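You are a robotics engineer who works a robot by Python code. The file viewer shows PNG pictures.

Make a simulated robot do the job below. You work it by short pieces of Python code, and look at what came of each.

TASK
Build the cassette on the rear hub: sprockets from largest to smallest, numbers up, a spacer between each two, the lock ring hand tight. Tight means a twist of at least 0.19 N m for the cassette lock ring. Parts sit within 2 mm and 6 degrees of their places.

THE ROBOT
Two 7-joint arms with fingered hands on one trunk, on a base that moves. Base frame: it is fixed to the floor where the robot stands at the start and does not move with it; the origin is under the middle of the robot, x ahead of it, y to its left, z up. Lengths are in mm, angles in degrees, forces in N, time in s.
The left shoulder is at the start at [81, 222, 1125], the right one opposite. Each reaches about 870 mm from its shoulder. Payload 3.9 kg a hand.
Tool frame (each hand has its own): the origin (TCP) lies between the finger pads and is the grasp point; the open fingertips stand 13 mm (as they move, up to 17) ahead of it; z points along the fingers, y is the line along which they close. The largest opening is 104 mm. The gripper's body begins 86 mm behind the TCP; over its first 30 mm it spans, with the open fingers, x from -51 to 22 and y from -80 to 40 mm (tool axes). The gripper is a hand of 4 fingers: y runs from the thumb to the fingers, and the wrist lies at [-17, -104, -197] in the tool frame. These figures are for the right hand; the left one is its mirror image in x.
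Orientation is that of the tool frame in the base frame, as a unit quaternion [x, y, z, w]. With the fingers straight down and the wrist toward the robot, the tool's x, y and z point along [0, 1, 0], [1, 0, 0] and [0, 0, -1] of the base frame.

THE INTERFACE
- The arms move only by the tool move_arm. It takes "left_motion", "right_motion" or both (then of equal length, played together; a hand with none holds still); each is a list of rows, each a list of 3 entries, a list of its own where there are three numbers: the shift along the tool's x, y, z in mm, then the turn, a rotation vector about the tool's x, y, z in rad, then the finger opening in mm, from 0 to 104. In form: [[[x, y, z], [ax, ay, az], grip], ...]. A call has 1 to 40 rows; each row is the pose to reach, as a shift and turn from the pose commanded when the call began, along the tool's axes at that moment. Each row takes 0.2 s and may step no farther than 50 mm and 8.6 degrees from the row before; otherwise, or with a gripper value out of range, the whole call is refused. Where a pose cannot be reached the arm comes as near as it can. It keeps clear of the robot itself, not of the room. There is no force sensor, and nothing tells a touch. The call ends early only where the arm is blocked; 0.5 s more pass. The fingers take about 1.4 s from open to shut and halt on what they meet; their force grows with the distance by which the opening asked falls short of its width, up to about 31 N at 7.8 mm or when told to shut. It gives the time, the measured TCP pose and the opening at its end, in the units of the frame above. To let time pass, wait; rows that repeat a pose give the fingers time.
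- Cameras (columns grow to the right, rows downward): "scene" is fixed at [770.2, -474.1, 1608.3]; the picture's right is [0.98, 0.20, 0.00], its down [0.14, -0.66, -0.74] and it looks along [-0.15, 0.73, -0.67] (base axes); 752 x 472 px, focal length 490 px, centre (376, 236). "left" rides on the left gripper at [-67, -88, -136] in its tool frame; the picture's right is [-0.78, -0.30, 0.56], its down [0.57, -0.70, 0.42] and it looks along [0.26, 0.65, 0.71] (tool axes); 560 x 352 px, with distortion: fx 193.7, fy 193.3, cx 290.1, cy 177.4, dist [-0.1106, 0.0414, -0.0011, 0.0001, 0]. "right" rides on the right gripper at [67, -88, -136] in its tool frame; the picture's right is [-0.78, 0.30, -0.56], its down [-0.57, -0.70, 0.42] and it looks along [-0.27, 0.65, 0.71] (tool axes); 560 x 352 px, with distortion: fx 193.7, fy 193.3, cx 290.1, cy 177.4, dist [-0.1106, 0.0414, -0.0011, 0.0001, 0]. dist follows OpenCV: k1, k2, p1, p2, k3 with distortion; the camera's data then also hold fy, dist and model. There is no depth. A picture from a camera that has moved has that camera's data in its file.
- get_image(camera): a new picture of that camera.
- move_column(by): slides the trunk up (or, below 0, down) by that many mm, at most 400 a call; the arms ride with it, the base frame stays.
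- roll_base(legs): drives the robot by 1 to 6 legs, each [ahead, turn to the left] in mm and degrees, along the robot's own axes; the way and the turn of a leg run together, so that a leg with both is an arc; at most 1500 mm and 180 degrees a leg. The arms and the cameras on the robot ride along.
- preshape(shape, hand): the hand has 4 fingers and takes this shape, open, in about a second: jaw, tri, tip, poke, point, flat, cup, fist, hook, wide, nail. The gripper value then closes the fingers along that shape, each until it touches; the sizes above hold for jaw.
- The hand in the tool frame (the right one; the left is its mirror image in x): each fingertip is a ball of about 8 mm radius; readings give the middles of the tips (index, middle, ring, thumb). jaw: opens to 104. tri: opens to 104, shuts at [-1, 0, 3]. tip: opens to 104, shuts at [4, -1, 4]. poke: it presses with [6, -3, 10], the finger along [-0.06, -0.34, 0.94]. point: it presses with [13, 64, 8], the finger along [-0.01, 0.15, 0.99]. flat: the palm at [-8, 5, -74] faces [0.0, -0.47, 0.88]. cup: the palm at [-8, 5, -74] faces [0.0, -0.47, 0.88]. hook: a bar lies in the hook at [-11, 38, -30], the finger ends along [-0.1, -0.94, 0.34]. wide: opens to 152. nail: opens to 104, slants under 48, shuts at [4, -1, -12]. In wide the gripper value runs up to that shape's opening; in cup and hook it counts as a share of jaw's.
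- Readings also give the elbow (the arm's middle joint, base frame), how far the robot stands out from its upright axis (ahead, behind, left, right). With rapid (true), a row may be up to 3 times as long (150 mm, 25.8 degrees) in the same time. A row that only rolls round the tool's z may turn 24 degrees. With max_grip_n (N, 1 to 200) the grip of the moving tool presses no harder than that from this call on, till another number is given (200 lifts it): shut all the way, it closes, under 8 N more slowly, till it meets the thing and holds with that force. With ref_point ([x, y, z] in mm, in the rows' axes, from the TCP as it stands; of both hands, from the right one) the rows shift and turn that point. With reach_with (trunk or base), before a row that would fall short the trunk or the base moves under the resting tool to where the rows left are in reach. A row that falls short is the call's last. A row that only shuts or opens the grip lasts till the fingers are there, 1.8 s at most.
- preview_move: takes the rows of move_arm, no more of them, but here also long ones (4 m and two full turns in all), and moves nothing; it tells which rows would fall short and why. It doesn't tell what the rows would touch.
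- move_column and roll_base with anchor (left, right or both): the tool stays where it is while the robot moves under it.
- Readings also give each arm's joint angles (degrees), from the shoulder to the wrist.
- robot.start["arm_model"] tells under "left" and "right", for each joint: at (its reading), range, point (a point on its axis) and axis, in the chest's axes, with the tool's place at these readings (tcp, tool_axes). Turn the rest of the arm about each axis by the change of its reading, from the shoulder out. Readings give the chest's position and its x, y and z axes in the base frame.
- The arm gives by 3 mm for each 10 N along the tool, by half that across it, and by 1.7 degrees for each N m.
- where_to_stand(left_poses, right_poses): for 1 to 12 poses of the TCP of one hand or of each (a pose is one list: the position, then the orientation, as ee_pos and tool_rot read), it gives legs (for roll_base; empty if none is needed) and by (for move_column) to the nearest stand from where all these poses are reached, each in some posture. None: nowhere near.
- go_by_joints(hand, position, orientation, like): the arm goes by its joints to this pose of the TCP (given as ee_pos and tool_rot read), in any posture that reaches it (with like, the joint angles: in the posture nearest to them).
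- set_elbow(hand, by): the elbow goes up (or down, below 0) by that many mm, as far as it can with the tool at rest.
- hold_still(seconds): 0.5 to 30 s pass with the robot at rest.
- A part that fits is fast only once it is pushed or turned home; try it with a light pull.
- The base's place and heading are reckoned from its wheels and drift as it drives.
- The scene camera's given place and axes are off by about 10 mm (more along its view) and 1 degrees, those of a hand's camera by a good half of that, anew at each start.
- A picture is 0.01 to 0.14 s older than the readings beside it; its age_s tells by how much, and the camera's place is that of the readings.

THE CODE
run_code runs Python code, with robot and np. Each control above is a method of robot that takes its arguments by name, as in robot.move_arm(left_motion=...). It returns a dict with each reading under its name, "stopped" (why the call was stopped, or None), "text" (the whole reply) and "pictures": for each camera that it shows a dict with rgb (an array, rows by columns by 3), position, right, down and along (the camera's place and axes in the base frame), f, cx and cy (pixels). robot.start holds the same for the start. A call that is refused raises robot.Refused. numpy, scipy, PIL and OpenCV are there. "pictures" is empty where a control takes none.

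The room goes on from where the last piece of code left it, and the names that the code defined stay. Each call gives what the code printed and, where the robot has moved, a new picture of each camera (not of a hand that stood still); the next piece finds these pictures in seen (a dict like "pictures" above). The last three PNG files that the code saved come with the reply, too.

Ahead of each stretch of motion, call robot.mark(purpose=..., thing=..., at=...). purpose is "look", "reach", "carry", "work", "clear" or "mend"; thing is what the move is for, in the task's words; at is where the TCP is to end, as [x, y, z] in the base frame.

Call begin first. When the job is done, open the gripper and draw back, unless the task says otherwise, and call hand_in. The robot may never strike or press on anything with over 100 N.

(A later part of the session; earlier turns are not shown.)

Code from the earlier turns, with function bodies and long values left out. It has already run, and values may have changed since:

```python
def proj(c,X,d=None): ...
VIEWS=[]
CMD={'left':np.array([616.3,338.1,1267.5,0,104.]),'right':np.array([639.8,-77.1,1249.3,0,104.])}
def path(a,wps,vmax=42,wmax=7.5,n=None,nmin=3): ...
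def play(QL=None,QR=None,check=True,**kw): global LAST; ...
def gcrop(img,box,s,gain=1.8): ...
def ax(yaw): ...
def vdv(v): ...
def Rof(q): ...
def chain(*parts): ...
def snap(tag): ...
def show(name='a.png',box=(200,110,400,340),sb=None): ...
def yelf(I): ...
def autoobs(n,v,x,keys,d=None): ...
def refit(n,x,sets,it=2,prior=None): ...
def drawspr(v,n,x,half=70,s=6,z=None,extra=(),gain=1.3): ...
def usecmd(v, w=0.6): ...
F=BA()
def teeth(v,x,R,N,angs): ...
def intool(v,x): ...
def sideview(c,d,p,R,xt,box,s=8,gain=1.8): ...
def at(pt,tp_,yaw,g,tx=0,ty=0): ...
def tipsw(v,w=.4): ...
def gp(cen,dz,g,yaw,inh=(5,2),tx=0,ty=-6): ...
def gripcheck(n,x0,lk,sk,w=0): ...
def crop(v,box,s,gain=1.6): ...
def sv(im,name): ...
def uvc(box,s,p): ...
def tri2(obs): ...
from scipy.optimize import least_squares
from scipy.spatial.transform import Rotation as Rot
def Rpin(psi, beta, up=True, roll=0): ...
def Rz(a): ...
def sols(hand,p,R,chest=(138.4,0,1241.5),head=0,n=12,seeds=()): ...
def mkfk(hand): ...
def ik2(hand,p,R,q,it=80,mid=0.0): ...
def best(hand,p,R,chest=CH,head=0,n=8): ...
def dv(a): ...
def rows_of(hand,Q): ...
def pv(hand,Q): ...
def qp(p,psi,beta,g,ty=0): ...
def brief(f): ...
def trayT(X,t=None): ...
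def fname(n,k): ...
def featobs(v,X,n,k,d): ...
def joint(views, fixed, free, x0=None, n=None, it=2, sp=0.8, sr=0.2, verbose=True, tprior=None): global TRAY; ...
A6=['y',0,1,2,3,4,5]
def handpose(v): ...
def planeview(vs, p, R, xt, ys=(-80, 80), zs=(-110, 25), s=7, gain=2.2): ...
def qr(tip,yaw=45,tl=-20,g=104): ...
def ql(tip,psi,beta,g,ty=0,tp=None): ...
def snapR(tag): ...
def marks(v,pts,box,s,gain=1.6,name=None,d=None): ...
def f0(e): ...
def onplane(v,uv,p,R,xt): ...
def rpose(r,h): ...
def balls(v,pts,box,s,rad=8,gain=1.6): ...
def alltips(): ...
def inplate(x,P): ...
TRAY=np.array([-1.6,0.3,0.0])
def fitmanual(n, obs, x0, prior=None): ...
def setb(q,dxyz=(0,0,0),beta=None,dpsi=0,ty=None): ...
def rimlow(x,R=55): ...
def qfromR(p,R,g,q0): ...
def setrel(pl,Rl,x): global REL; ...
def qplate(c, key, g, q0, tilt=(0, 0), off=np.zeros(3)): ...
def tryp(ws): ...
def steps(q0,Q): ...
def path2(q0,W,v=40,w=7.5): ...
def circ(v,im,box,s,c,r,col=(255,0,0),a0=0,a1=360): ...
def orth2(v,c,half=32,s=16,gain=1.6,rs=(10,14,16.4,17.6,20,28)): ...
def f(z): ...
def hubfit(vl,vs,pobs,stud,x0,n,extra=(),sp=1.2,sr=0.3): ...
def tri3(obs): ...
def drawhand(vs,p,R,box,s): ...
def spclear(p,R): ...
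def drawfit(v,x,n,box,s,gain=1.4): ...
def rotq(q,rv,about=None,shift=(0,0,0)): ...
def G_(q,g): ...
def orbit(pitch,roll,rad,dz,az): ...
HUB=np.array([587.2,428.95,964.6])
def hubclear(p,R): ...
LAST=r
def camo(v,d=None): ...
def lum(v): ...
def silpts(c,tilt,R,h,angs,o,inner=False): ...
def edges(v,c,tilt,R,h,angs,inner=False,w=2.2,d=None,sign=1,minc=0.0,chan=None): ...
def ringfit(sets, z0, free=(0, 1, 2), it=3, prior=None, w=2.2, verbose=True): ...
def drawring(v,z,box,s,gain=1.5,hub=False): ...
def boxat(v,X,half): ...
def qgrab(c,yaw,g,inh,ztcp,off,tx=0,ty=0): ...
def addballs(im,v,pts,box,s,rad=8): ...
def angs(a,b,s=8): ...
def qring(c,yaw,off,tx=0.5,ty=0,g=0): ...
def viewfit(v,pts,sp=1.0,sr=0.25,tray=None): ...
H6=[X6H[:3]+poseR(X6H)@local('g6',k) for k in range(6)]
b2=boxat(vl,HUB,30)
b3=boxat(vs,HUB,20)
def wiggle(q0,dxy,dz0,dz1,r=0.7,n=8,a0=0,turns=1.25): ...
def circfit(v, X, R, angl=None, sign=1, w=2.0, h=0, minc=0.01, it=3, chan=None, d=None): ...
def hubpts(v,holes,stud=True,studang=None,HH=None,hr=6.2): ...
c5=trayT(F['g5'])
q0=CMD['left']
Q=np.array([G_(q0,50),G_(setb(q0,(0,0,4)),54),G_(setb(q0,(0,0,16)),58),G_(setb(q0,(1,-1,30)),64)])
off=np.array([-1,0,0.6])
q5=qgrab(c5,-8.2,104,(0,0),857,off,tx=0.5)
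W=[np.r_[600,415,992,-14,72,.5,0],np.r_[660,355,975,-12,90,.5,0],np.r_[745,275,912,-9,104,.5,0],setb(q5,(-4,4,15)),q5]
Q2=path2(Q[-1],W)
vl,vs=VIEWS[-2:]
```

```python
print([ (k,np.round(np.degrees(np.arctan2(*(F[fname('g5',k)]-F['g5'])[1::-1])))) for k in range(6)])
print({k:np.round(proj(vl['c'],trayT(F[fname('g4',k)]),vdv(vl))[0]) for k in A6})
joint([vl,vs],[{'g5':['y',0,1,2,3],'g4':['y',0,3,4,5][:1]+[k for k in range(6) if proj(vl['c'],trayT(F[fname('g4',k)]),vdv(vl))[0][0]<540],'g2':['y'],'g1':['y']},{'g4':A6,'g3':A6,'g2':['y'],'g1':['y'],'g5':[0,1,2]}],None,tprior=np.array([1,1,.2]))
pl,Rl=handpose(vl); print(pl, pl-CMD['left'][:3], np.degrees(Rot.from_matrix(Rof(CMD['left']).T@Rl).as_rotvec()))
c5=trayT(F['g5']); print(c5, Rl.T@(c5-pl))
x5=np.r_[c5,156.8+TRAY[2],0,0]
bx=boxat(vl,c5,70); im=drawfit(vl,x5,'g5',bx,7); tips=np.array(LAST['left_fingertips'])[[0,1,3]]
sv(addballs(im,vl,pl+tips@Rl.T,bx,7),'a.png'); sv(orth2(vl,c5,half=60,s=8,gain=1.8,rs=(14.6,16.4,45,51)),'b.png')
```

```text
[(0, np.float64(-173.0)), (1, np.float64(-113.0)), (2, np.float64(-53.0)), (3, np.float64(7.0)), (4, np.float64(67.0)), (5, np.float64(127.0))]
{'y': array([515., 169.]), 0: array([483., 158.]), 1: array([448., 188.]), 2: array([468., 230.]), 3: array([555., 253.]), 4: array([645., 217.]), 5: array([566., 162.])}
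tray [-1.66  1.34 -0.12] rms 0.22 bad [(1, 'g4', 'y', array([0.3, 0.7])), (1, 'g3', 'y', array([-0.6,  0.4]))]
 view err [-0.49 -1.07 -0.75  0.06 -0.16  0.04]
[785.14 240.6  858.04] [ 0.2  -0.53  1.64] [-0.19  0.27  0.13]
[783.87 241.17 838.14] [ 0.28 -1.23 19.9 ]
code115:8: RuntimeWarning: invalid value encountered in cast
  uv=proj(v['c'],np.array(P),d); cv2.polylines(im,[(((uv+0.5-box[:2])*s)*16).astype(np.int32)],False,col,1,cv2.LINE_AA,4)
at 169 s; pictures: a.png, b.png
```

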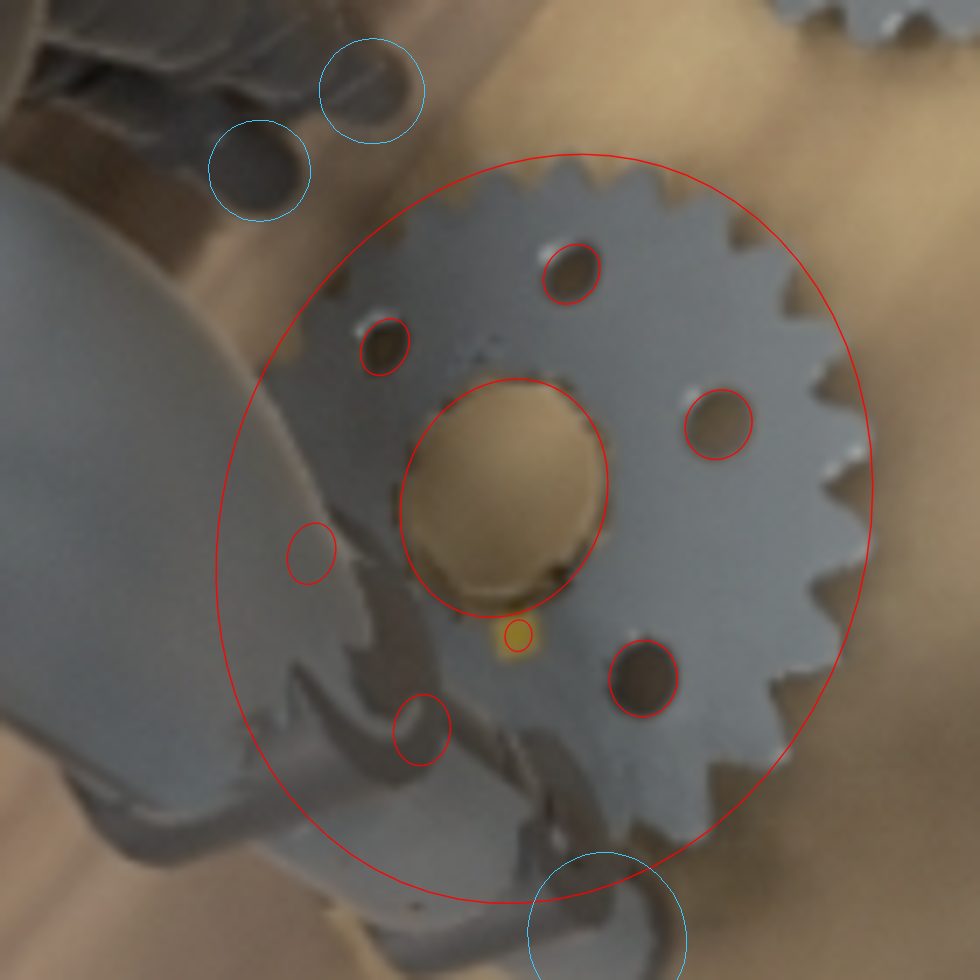

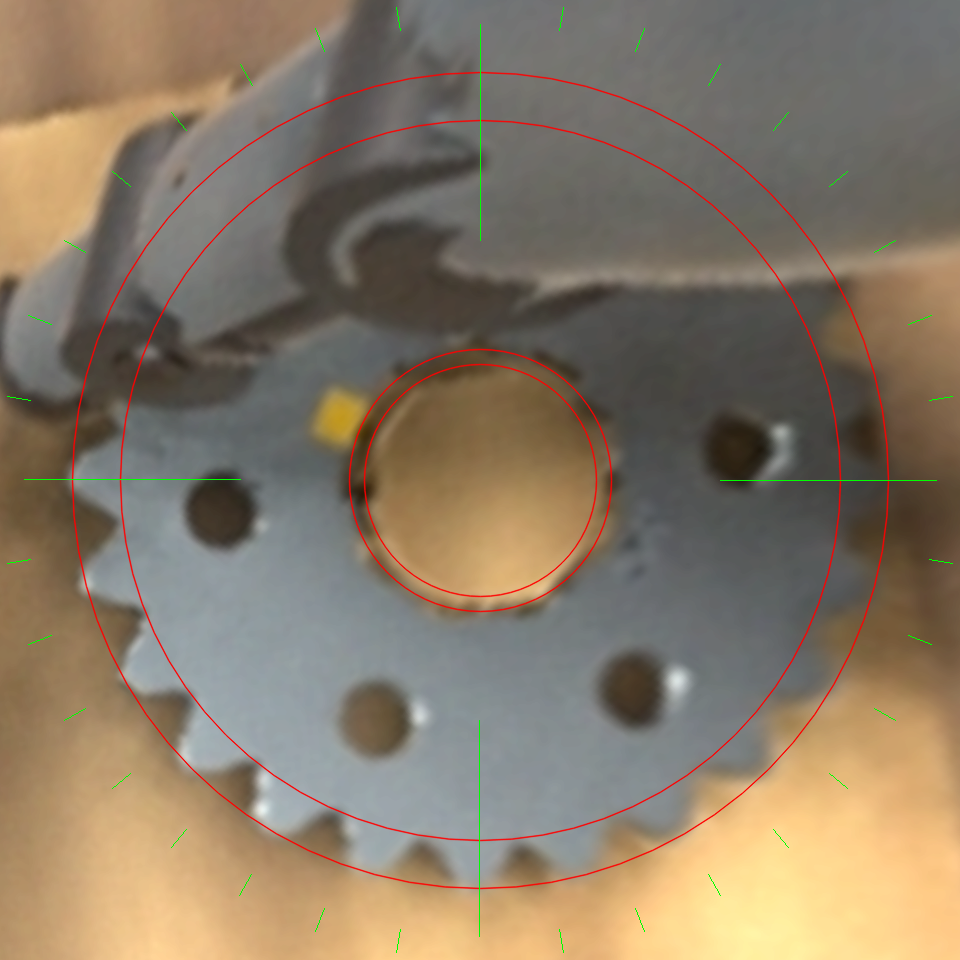

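```python
q0=CMD['left']; q1=setb(q0,(0,0.2,-17.5)); q1[5]=0.0
Q=path(q0,[q1],n=5); play(Q)
play(np.array([G_(q1,0)]),max_grip_n=6); snap('g5 closed')
vl,vs=VIEWS[-2:]; usecmd(vl,0.6)
FX=[{'g4':['y',0,1,2],'g2':['y'],'g1':['y']},{'g4':A6,'g3':A6,'g2':['y'],'g1':['y']}]
x=joint([vl,vs],FX,[['y',0,1,2,3],[0,1,2]],x5,'g5',tprior=np.array([2,2,.3]))
pl,Rl=handpose(vl); print(pl-CMD['left'][:3],'in hand',Rl.T@(x[:3]-pl),'peg',trayT(F['g5']))
bx=boxat(vl,c5,75); tips=np.array(LAST['left_fingertips'])[[0,1,3]]
sv(np.hstack([np.array(gcrop(vl['c']['rgb'],bx,6,1.8)),np.array(gcrop(vs['c']['rgb'],boxat(vs,c5+[0,0,10],50),9,1.4))]),'b.png')
```

```text
t 170.0 stopped None cmd [784.94 241.33 838.9   -8.2  104.     0.     0.  ] d [-0.24  1.47 -0.2 ] yaw -8.28 tilt [-0.24  0.1 ] grip 101.1
t 170.9 stopped None cmd [784.94 241.33 838.9   -8.2    0.     0.     0.  ] d [-0.04  1.27  0.1 ] yaw -8.35 tilt [0.09 0.07] grip 88.3
views 114 115 cam-cmd [-0.91 -1.51  1.1 ] rot err [0.01 0.1  0.16] tips [[-11.2, 51.6, 3.7], [10.8, 55.4, 4.5], [29.7, -7.5, -55.2], [-0.1, -58.3, 1.7]]
tray [-1.66  1.4  -0.11] rms 0.21 bad [(1, 'g4', 'y', array([0.3, 0.7])), (1, 'g3', 'y', array([-0.6,  0.4]))]
 view err [-1.23 -1.46 -0.48 -0.04 -0.08 -0.06]
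 pose [785.44 241.21 837.27 156.25  -0.42   0.59] sd [0.22 0.26 0.46 0.23 0.64 0.43]
[ 0.14 -0.19  1.61] in hand [0.11 0.35 3.23] peg [783.84 241.24 838.14]
at 171 s; pictures: scene, left, b.png
```

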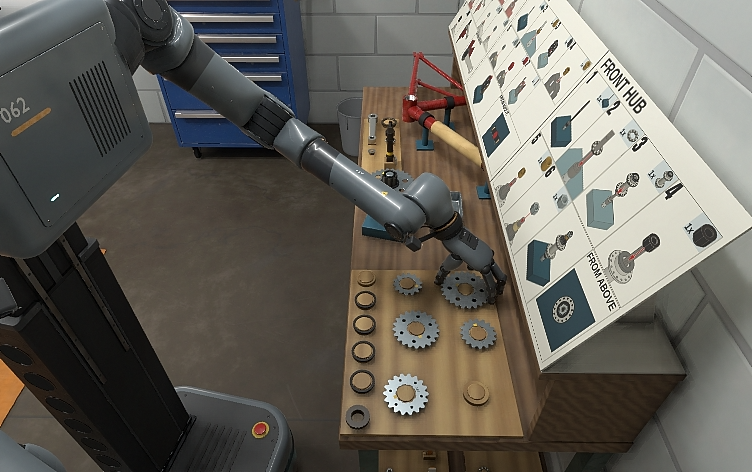

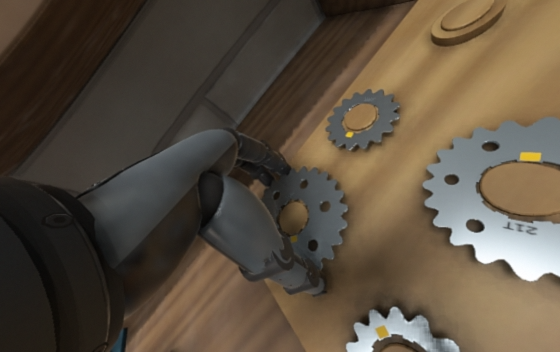

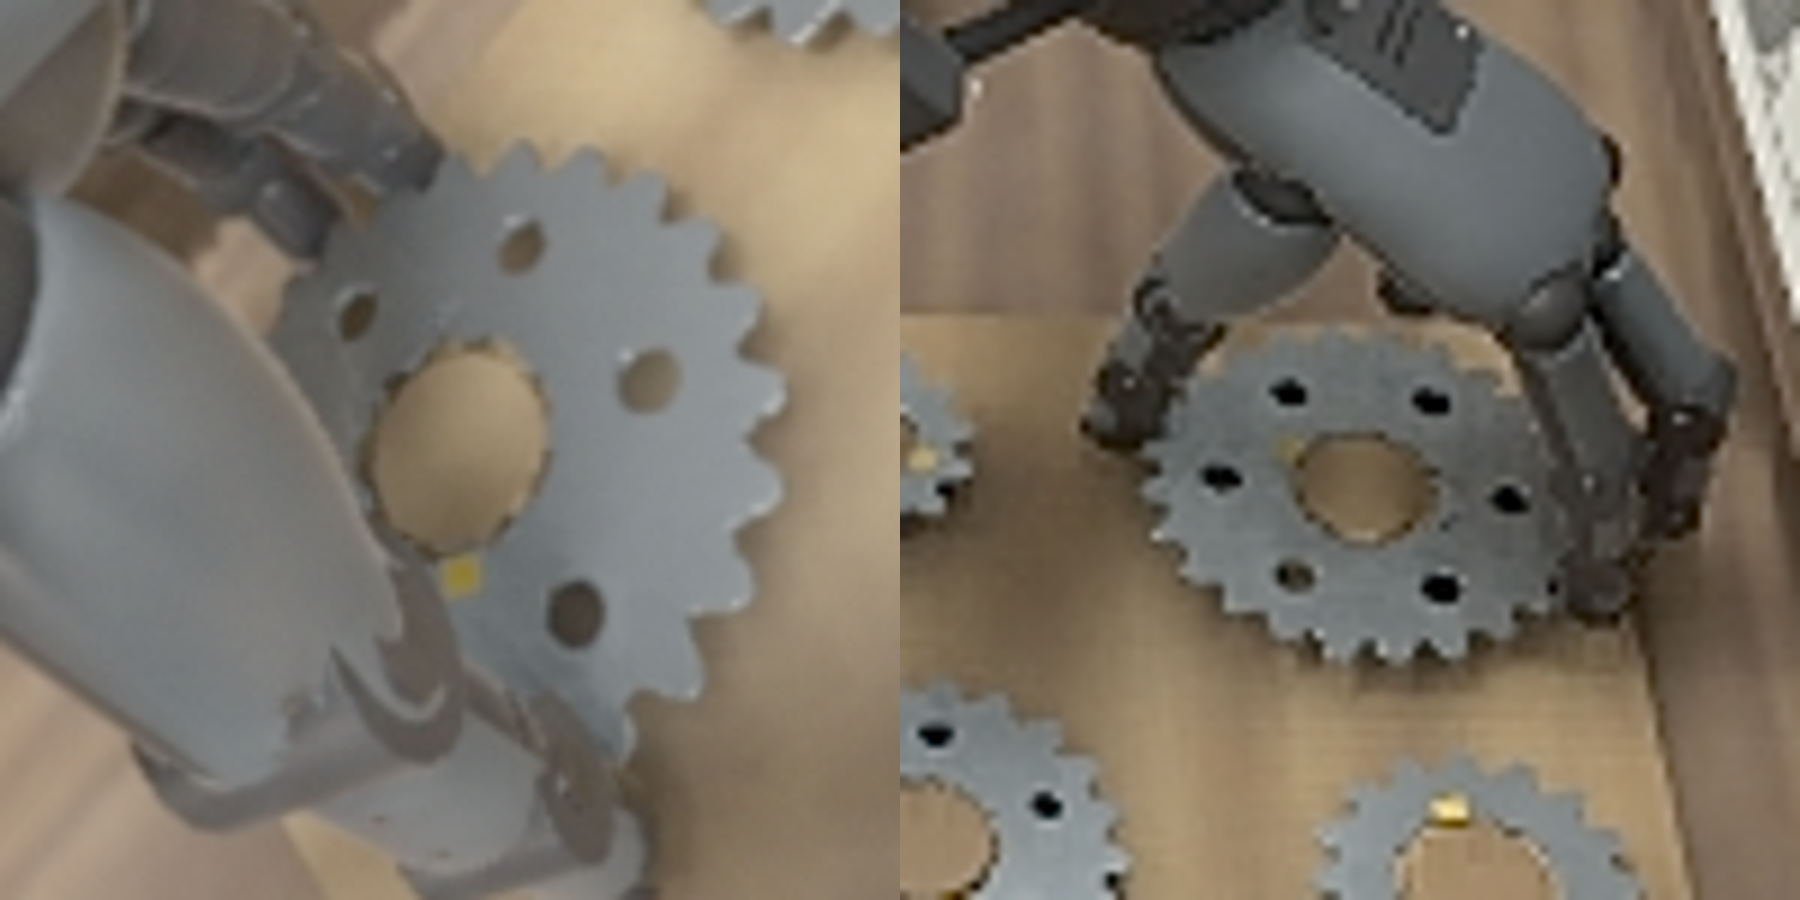

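```python
q0=CMD['left']; V0=vl
play(np.array([setb(q0,(-0.5,0,1.5)),setb(q0,(-0.7,0,3.5)),setb(q0,(-0.7,0,5))]),max_grip_n=6); snap('g5 test lift')
vl,vs=VIEWS[-2:]; usecmd(vl,0.6)
x=joint([vl,vs],FX,[['y',0,1,2,3],[0,1,2,5]],np.r_[784.3,241.2,842.5,156.3,0,0],'g5',tprior=np.array([2,2,.3]))
pl,Rl=handpose(vl); print(pl-CMD['left'][:3],'in hand',Rl.T@(x[:3]-pl),'peg',trayT(F['g5']))
sv(np.hstack([np.array(gcrop(vl['c']['rgb'],bx,6,1.8)),np.array(gcrop(vs['c']['rgb'],boxat(vs,c5+[0,0,10],50),9,1.4))]),'b.png')
```

```text
t 172.0 stopped None cmd [784.24 241.33 843.9   -8.2    0.     0.     0.  ] d [-0.34  0.97  0.1 ] yaw -8.28 tilt [-0.16  0.01] grip 85.1
views 116 117 cam-cmd [-1.95  0.34  1.42] rot err [ 0.25  0.09 -0.01] tips [[-10.9, 45.9, 4.9], [11.1, 49.7, 3.7], [29.9, -6.0, -62.9], [-0.6, -48.3, 4.1]]
tray [-2.23  1.65  0.06] rms 0.26 bad [(0, None, 0, array([ 0.3, -0.8])), (1, 'g3', 'y', array([-0.6,  0.2])), (1, 'g2', 'y', array([-0.2, -0.8])), (1, 'g1', 'y', array([0.9, 0.4]))]
 view err [-1.26 -0.32 -0.73 -0.07 -0.02 -0.02]
 pose [779.94 244.38 841.39 158.02  -4.87 -11.25] sd [0.19 0.27 0.41 0.26 0.58 0.52]
[-1.09  0.81  1.27] in hand [ 1.75 -3.47  3.8 ] peg [782.88 241.69 838.14]
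at 172 s; pictures: scene, left, b.png
```

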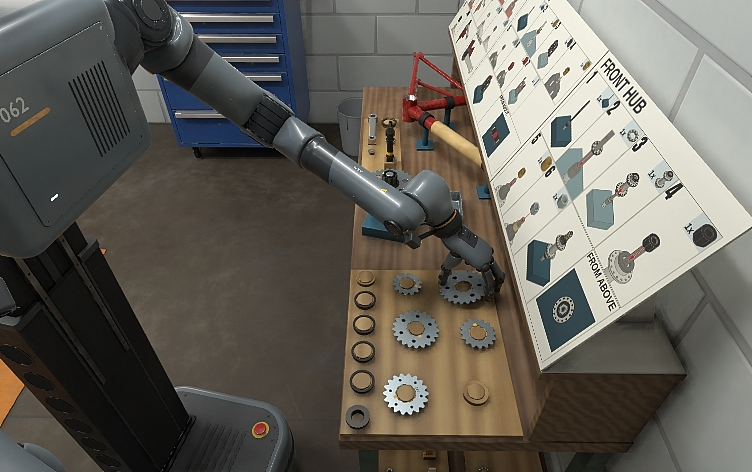

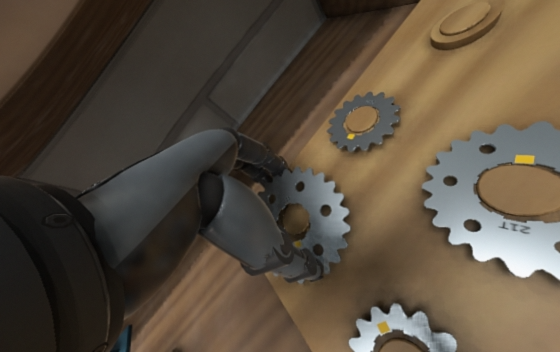

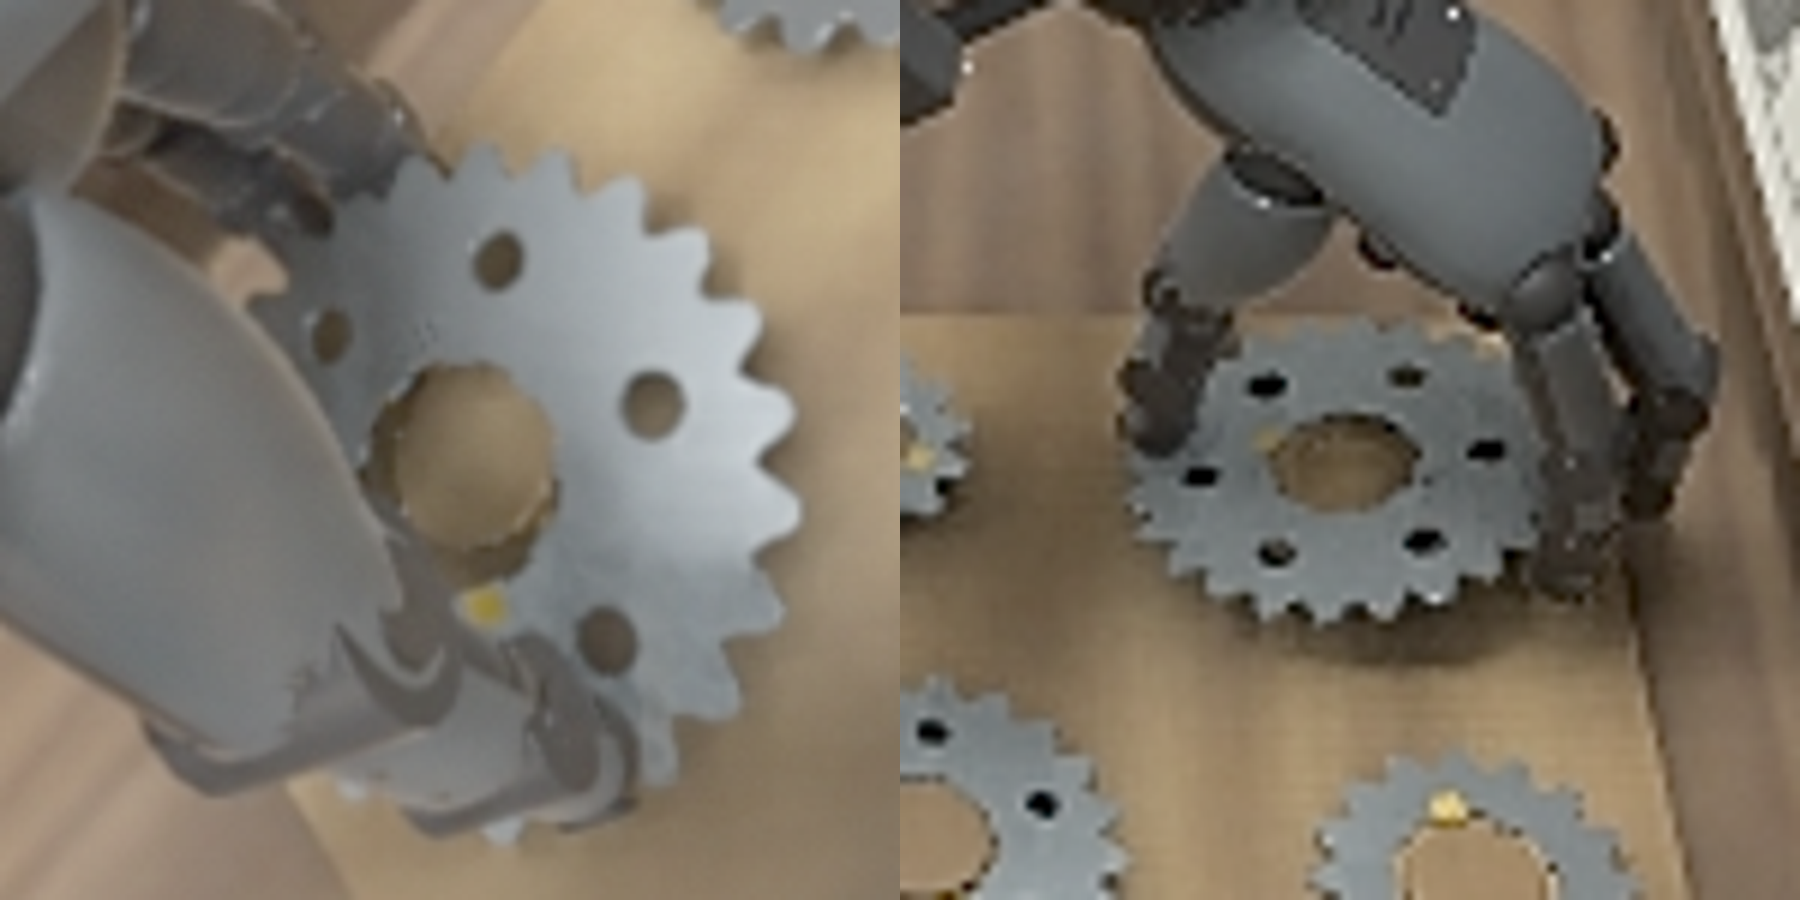

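```python
def tipsim(iv,s=18,half=24,k=3):
    vl_,vs_=VIEWS[iv],VIEWS[iv+1]; pl,Rl=handpose(vl_); T=pl+np.array(vl_['r']['left_fingertips'])[[0,1,3]]@Rl.T
    print(iv,np.round(T,1))
    X=T[2] if k==3 else (T[0]+T[1])/2
    b=boxat(vs_,X,half); a=addballs(np.array(gcrop(vs_['c']['rgb'],b,s*0.75,1.7)),vs_,T,b,s*0.75)
    b=boxat(vl_,X,36); c=addballs(np.array(gcrop(vl_['c']['rgb'],b,9,2.2)),vl_,T,b,9)
    return a,c
A=[tipsim(i) for i in (112,114,116)]
sv(np.vstack([np.hstack([a[0] for a in A]),np.hstack([a[1] for a in A])]),'a.png')
A=[tipsim(i,k=0) for i in (112,114,116)]
sv(np.vstack([np.hstack([a[0] for a in A]),np.hstack([a[1] for a in A])]),'b.png')
```

```text
112 [[841.6 220.3 854.2]
 [846.  242.5 854.4]
 [725.8 249.1 856.8]]
114 [[834.5 222.7 836.8]
 [841.5 243.9 836.1]
 [727.4 249.4 838.8]]
116 [[827.  224.9 840. ]
 [833.9 246.1 841.2]
 [735.2 248.4 841.3]]
112 [[841.6 220.3 854.2]
 [846.  242.5 854.4]
 [725.8 249.1 856.8]]
114 [[834.5 222.7 836.8]
 [841.5 243.9 836.1]
 [727.4 249.4 838.8]]
116 [[827.  224.9 840. ]
 [833.9 246.1 841.2]
 [735.2 248.4 841.3]]
at 172 s; pictures: a.png, b.png
```

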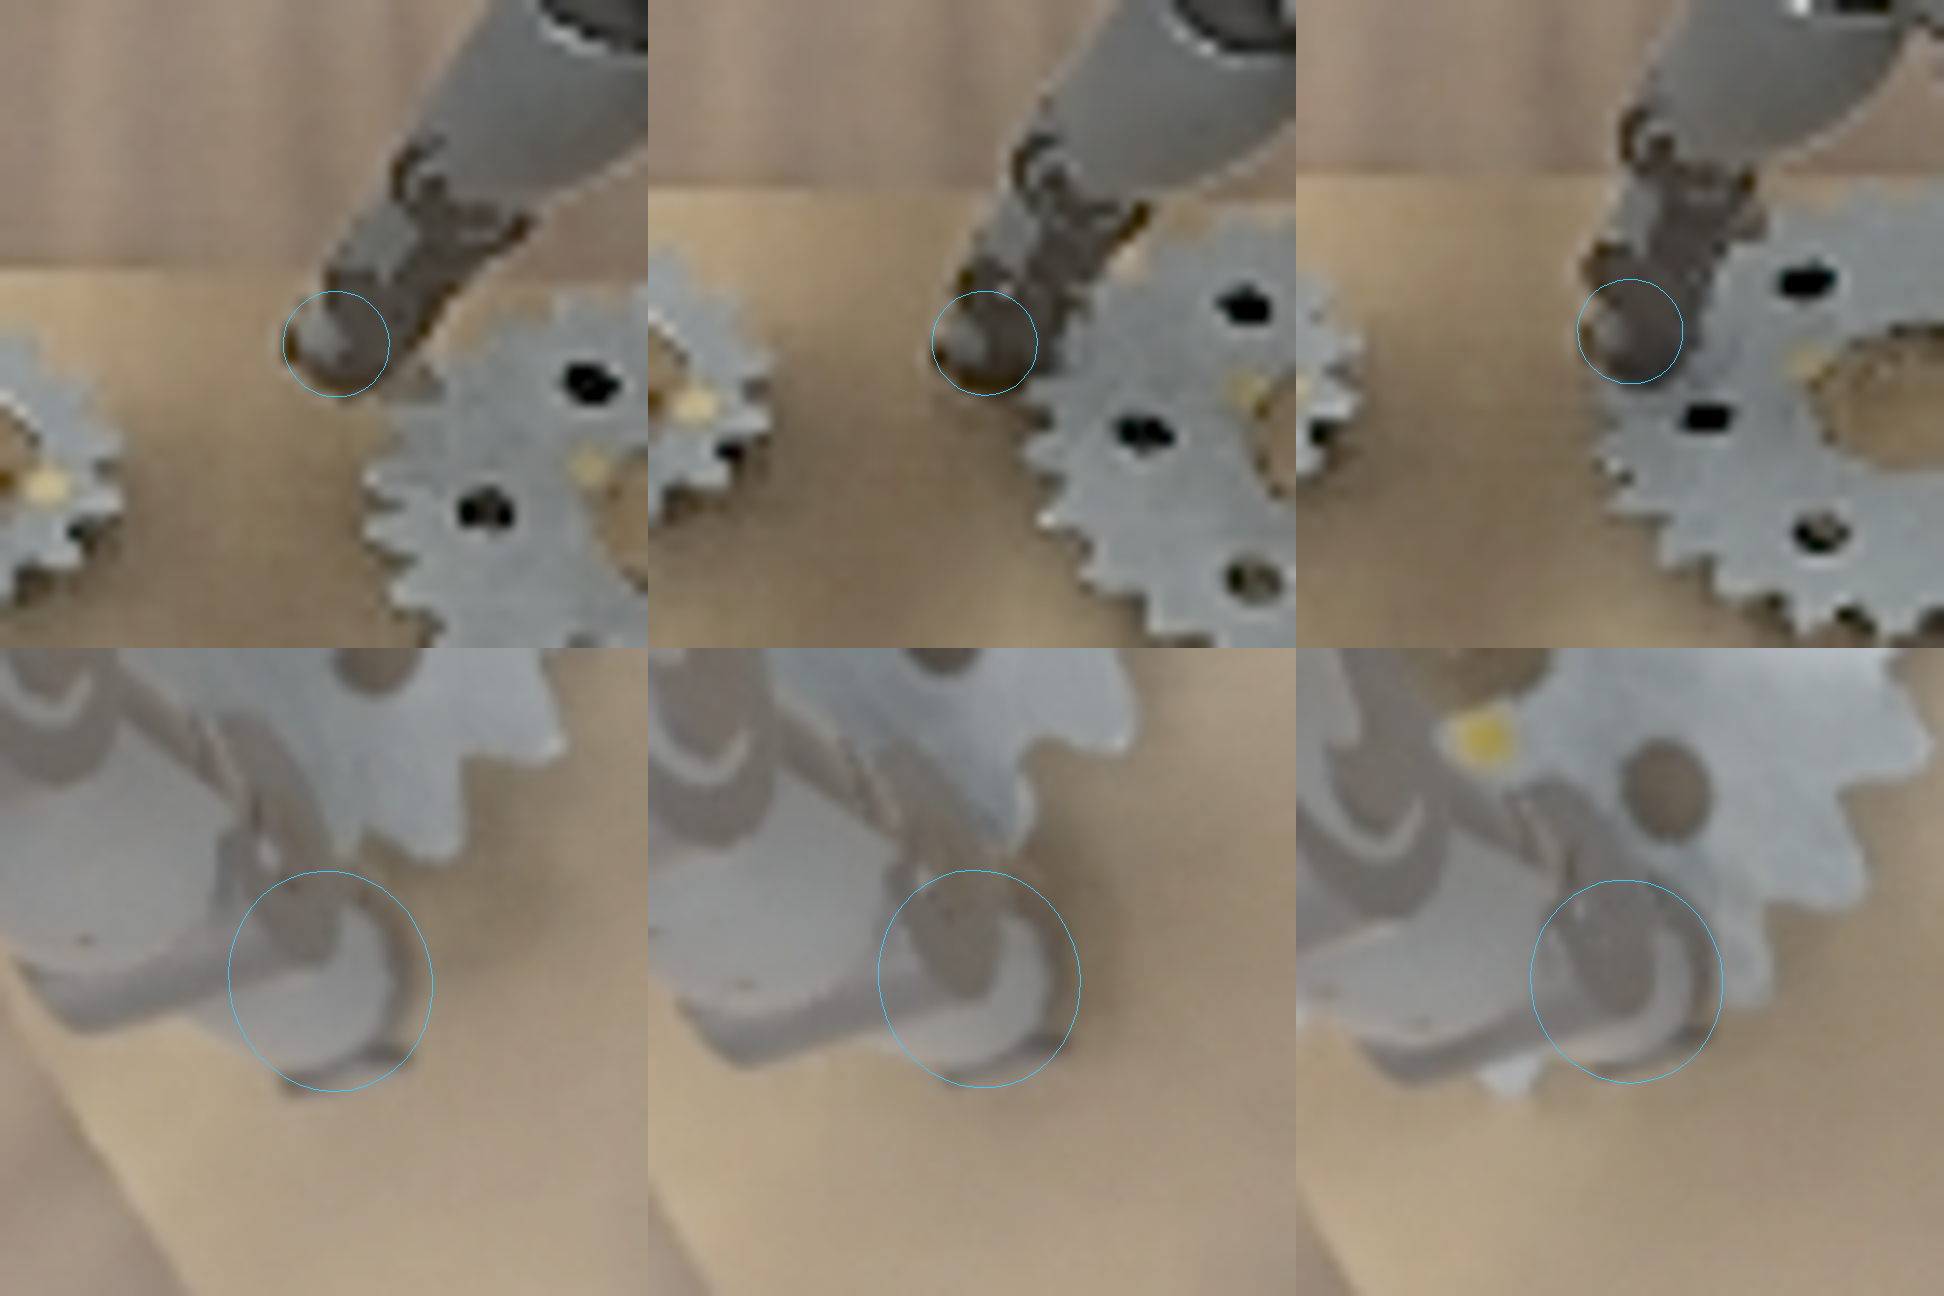

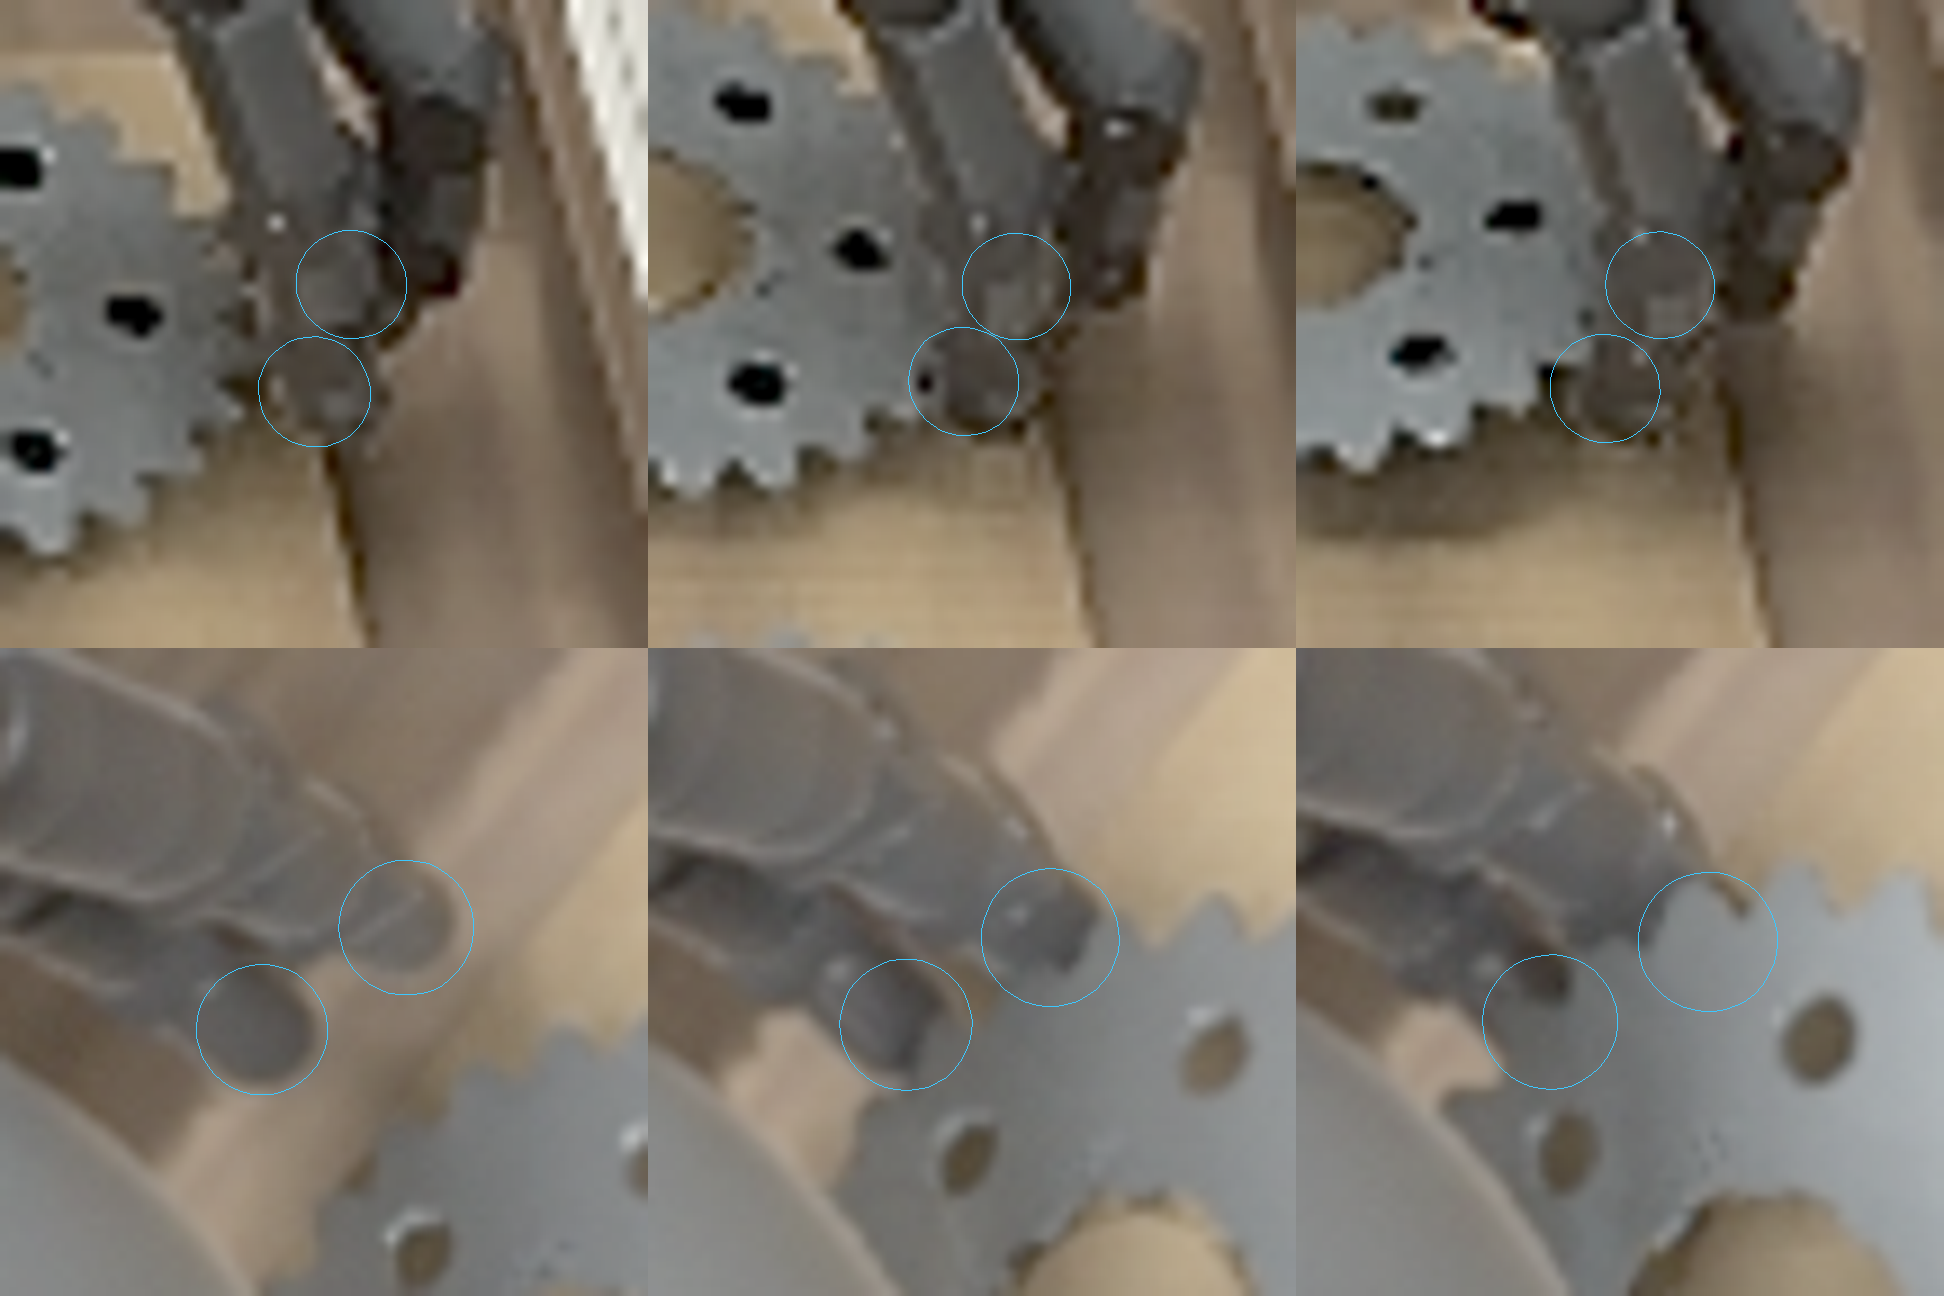

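```python
q0=CMD['left']; xh,yh=ax(q0[3])
robot.mark(purpose='mend',thing='second-largest sprocket',at=[785.0,241.2,839.0])
d=np.array([3.6,-2.7,0])
Q=np.array([setb(q0,d*0.5),setb(q0,d),setb(q0,d),G_(setb(q0,d+4*yh),88),G_(setb(q0,d+8*yh),96),G_(setb(q0,d+11.8*yh+[0,0,1]),104),G_(setb(q0,d+11.8*yh+[0,0,4]),104),G_(setb(q0,d+11*yh+[0,0,8]),104),G_(setb(q0,[0,0,9.5]+d*0.5+5*yh),104),G_(setb(q0,[0,0,9.5]),104)])
play(Q,max_grip_n=6); snap('g5 released')
vl,vs=VIEWS[-2:]; usecmd(vl,0.6)
x=joint([vl,vs],FX,[['y',0,1,2,3],[0,1,2,5]],np.r_[783.3,241.5,838.2,157,0,0],'g5',tprior=np.array([2,2,.3]))
pl,Rl=handpose(vl); print(pl-CMD['left'][:3],'in hand',Rl.T@(x[:3]-pl),'peg',trayT(F['g5']))
bx=boxat(vl,c5,75)
sv(np.hstack([np.array(gcrop(vl['c']['rgb'],bx,6,1.8)),np.array(gcrop(vs['c']['rgb'],boxat(vs,c5+[0,0,10],50),9,1.4))]),'b.png')
```

```text
t 174.4 stopped None cmd [784.24 241.33 853.4   -8.2  104.     0.     0.  ] d [-0.34 -0.53 -1.2 ] yaw -8.28 tilt [-0.08  0.09] grip 97.6
views 118 119 cam-cmd [-1.51 -0.95 -0.02] rot err [0.17 0.12 0.13] tips [[-12.0, 59.1, 3.9], [11.1, 60.4, 3.4], [29.9, -7.8, -54.2], [-0.5, -60.1, 0.4]]
tray [-2.23  1.68  0.07] rms 0.22 bad [(1, 'g2', 'y', array([-0.2, -0.8])), (1, 'g1', 'y', array([0.8, 0.4]))]
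 view err [-0.87 -0.17 -0.09 -0.11 -0.16 -0.08]
 pose [777.92 244.76 838.57 161.94  -5.33  -5.77] sd [0.19 0.26 0.39 0.22 0.55 0.47]
[-0.77  0.54  0.16] in hand [ 2.01 -5.86 15.01] peg [782.87 241.72 838.14]
at 175 s; pictures: scene, left, b.png
```

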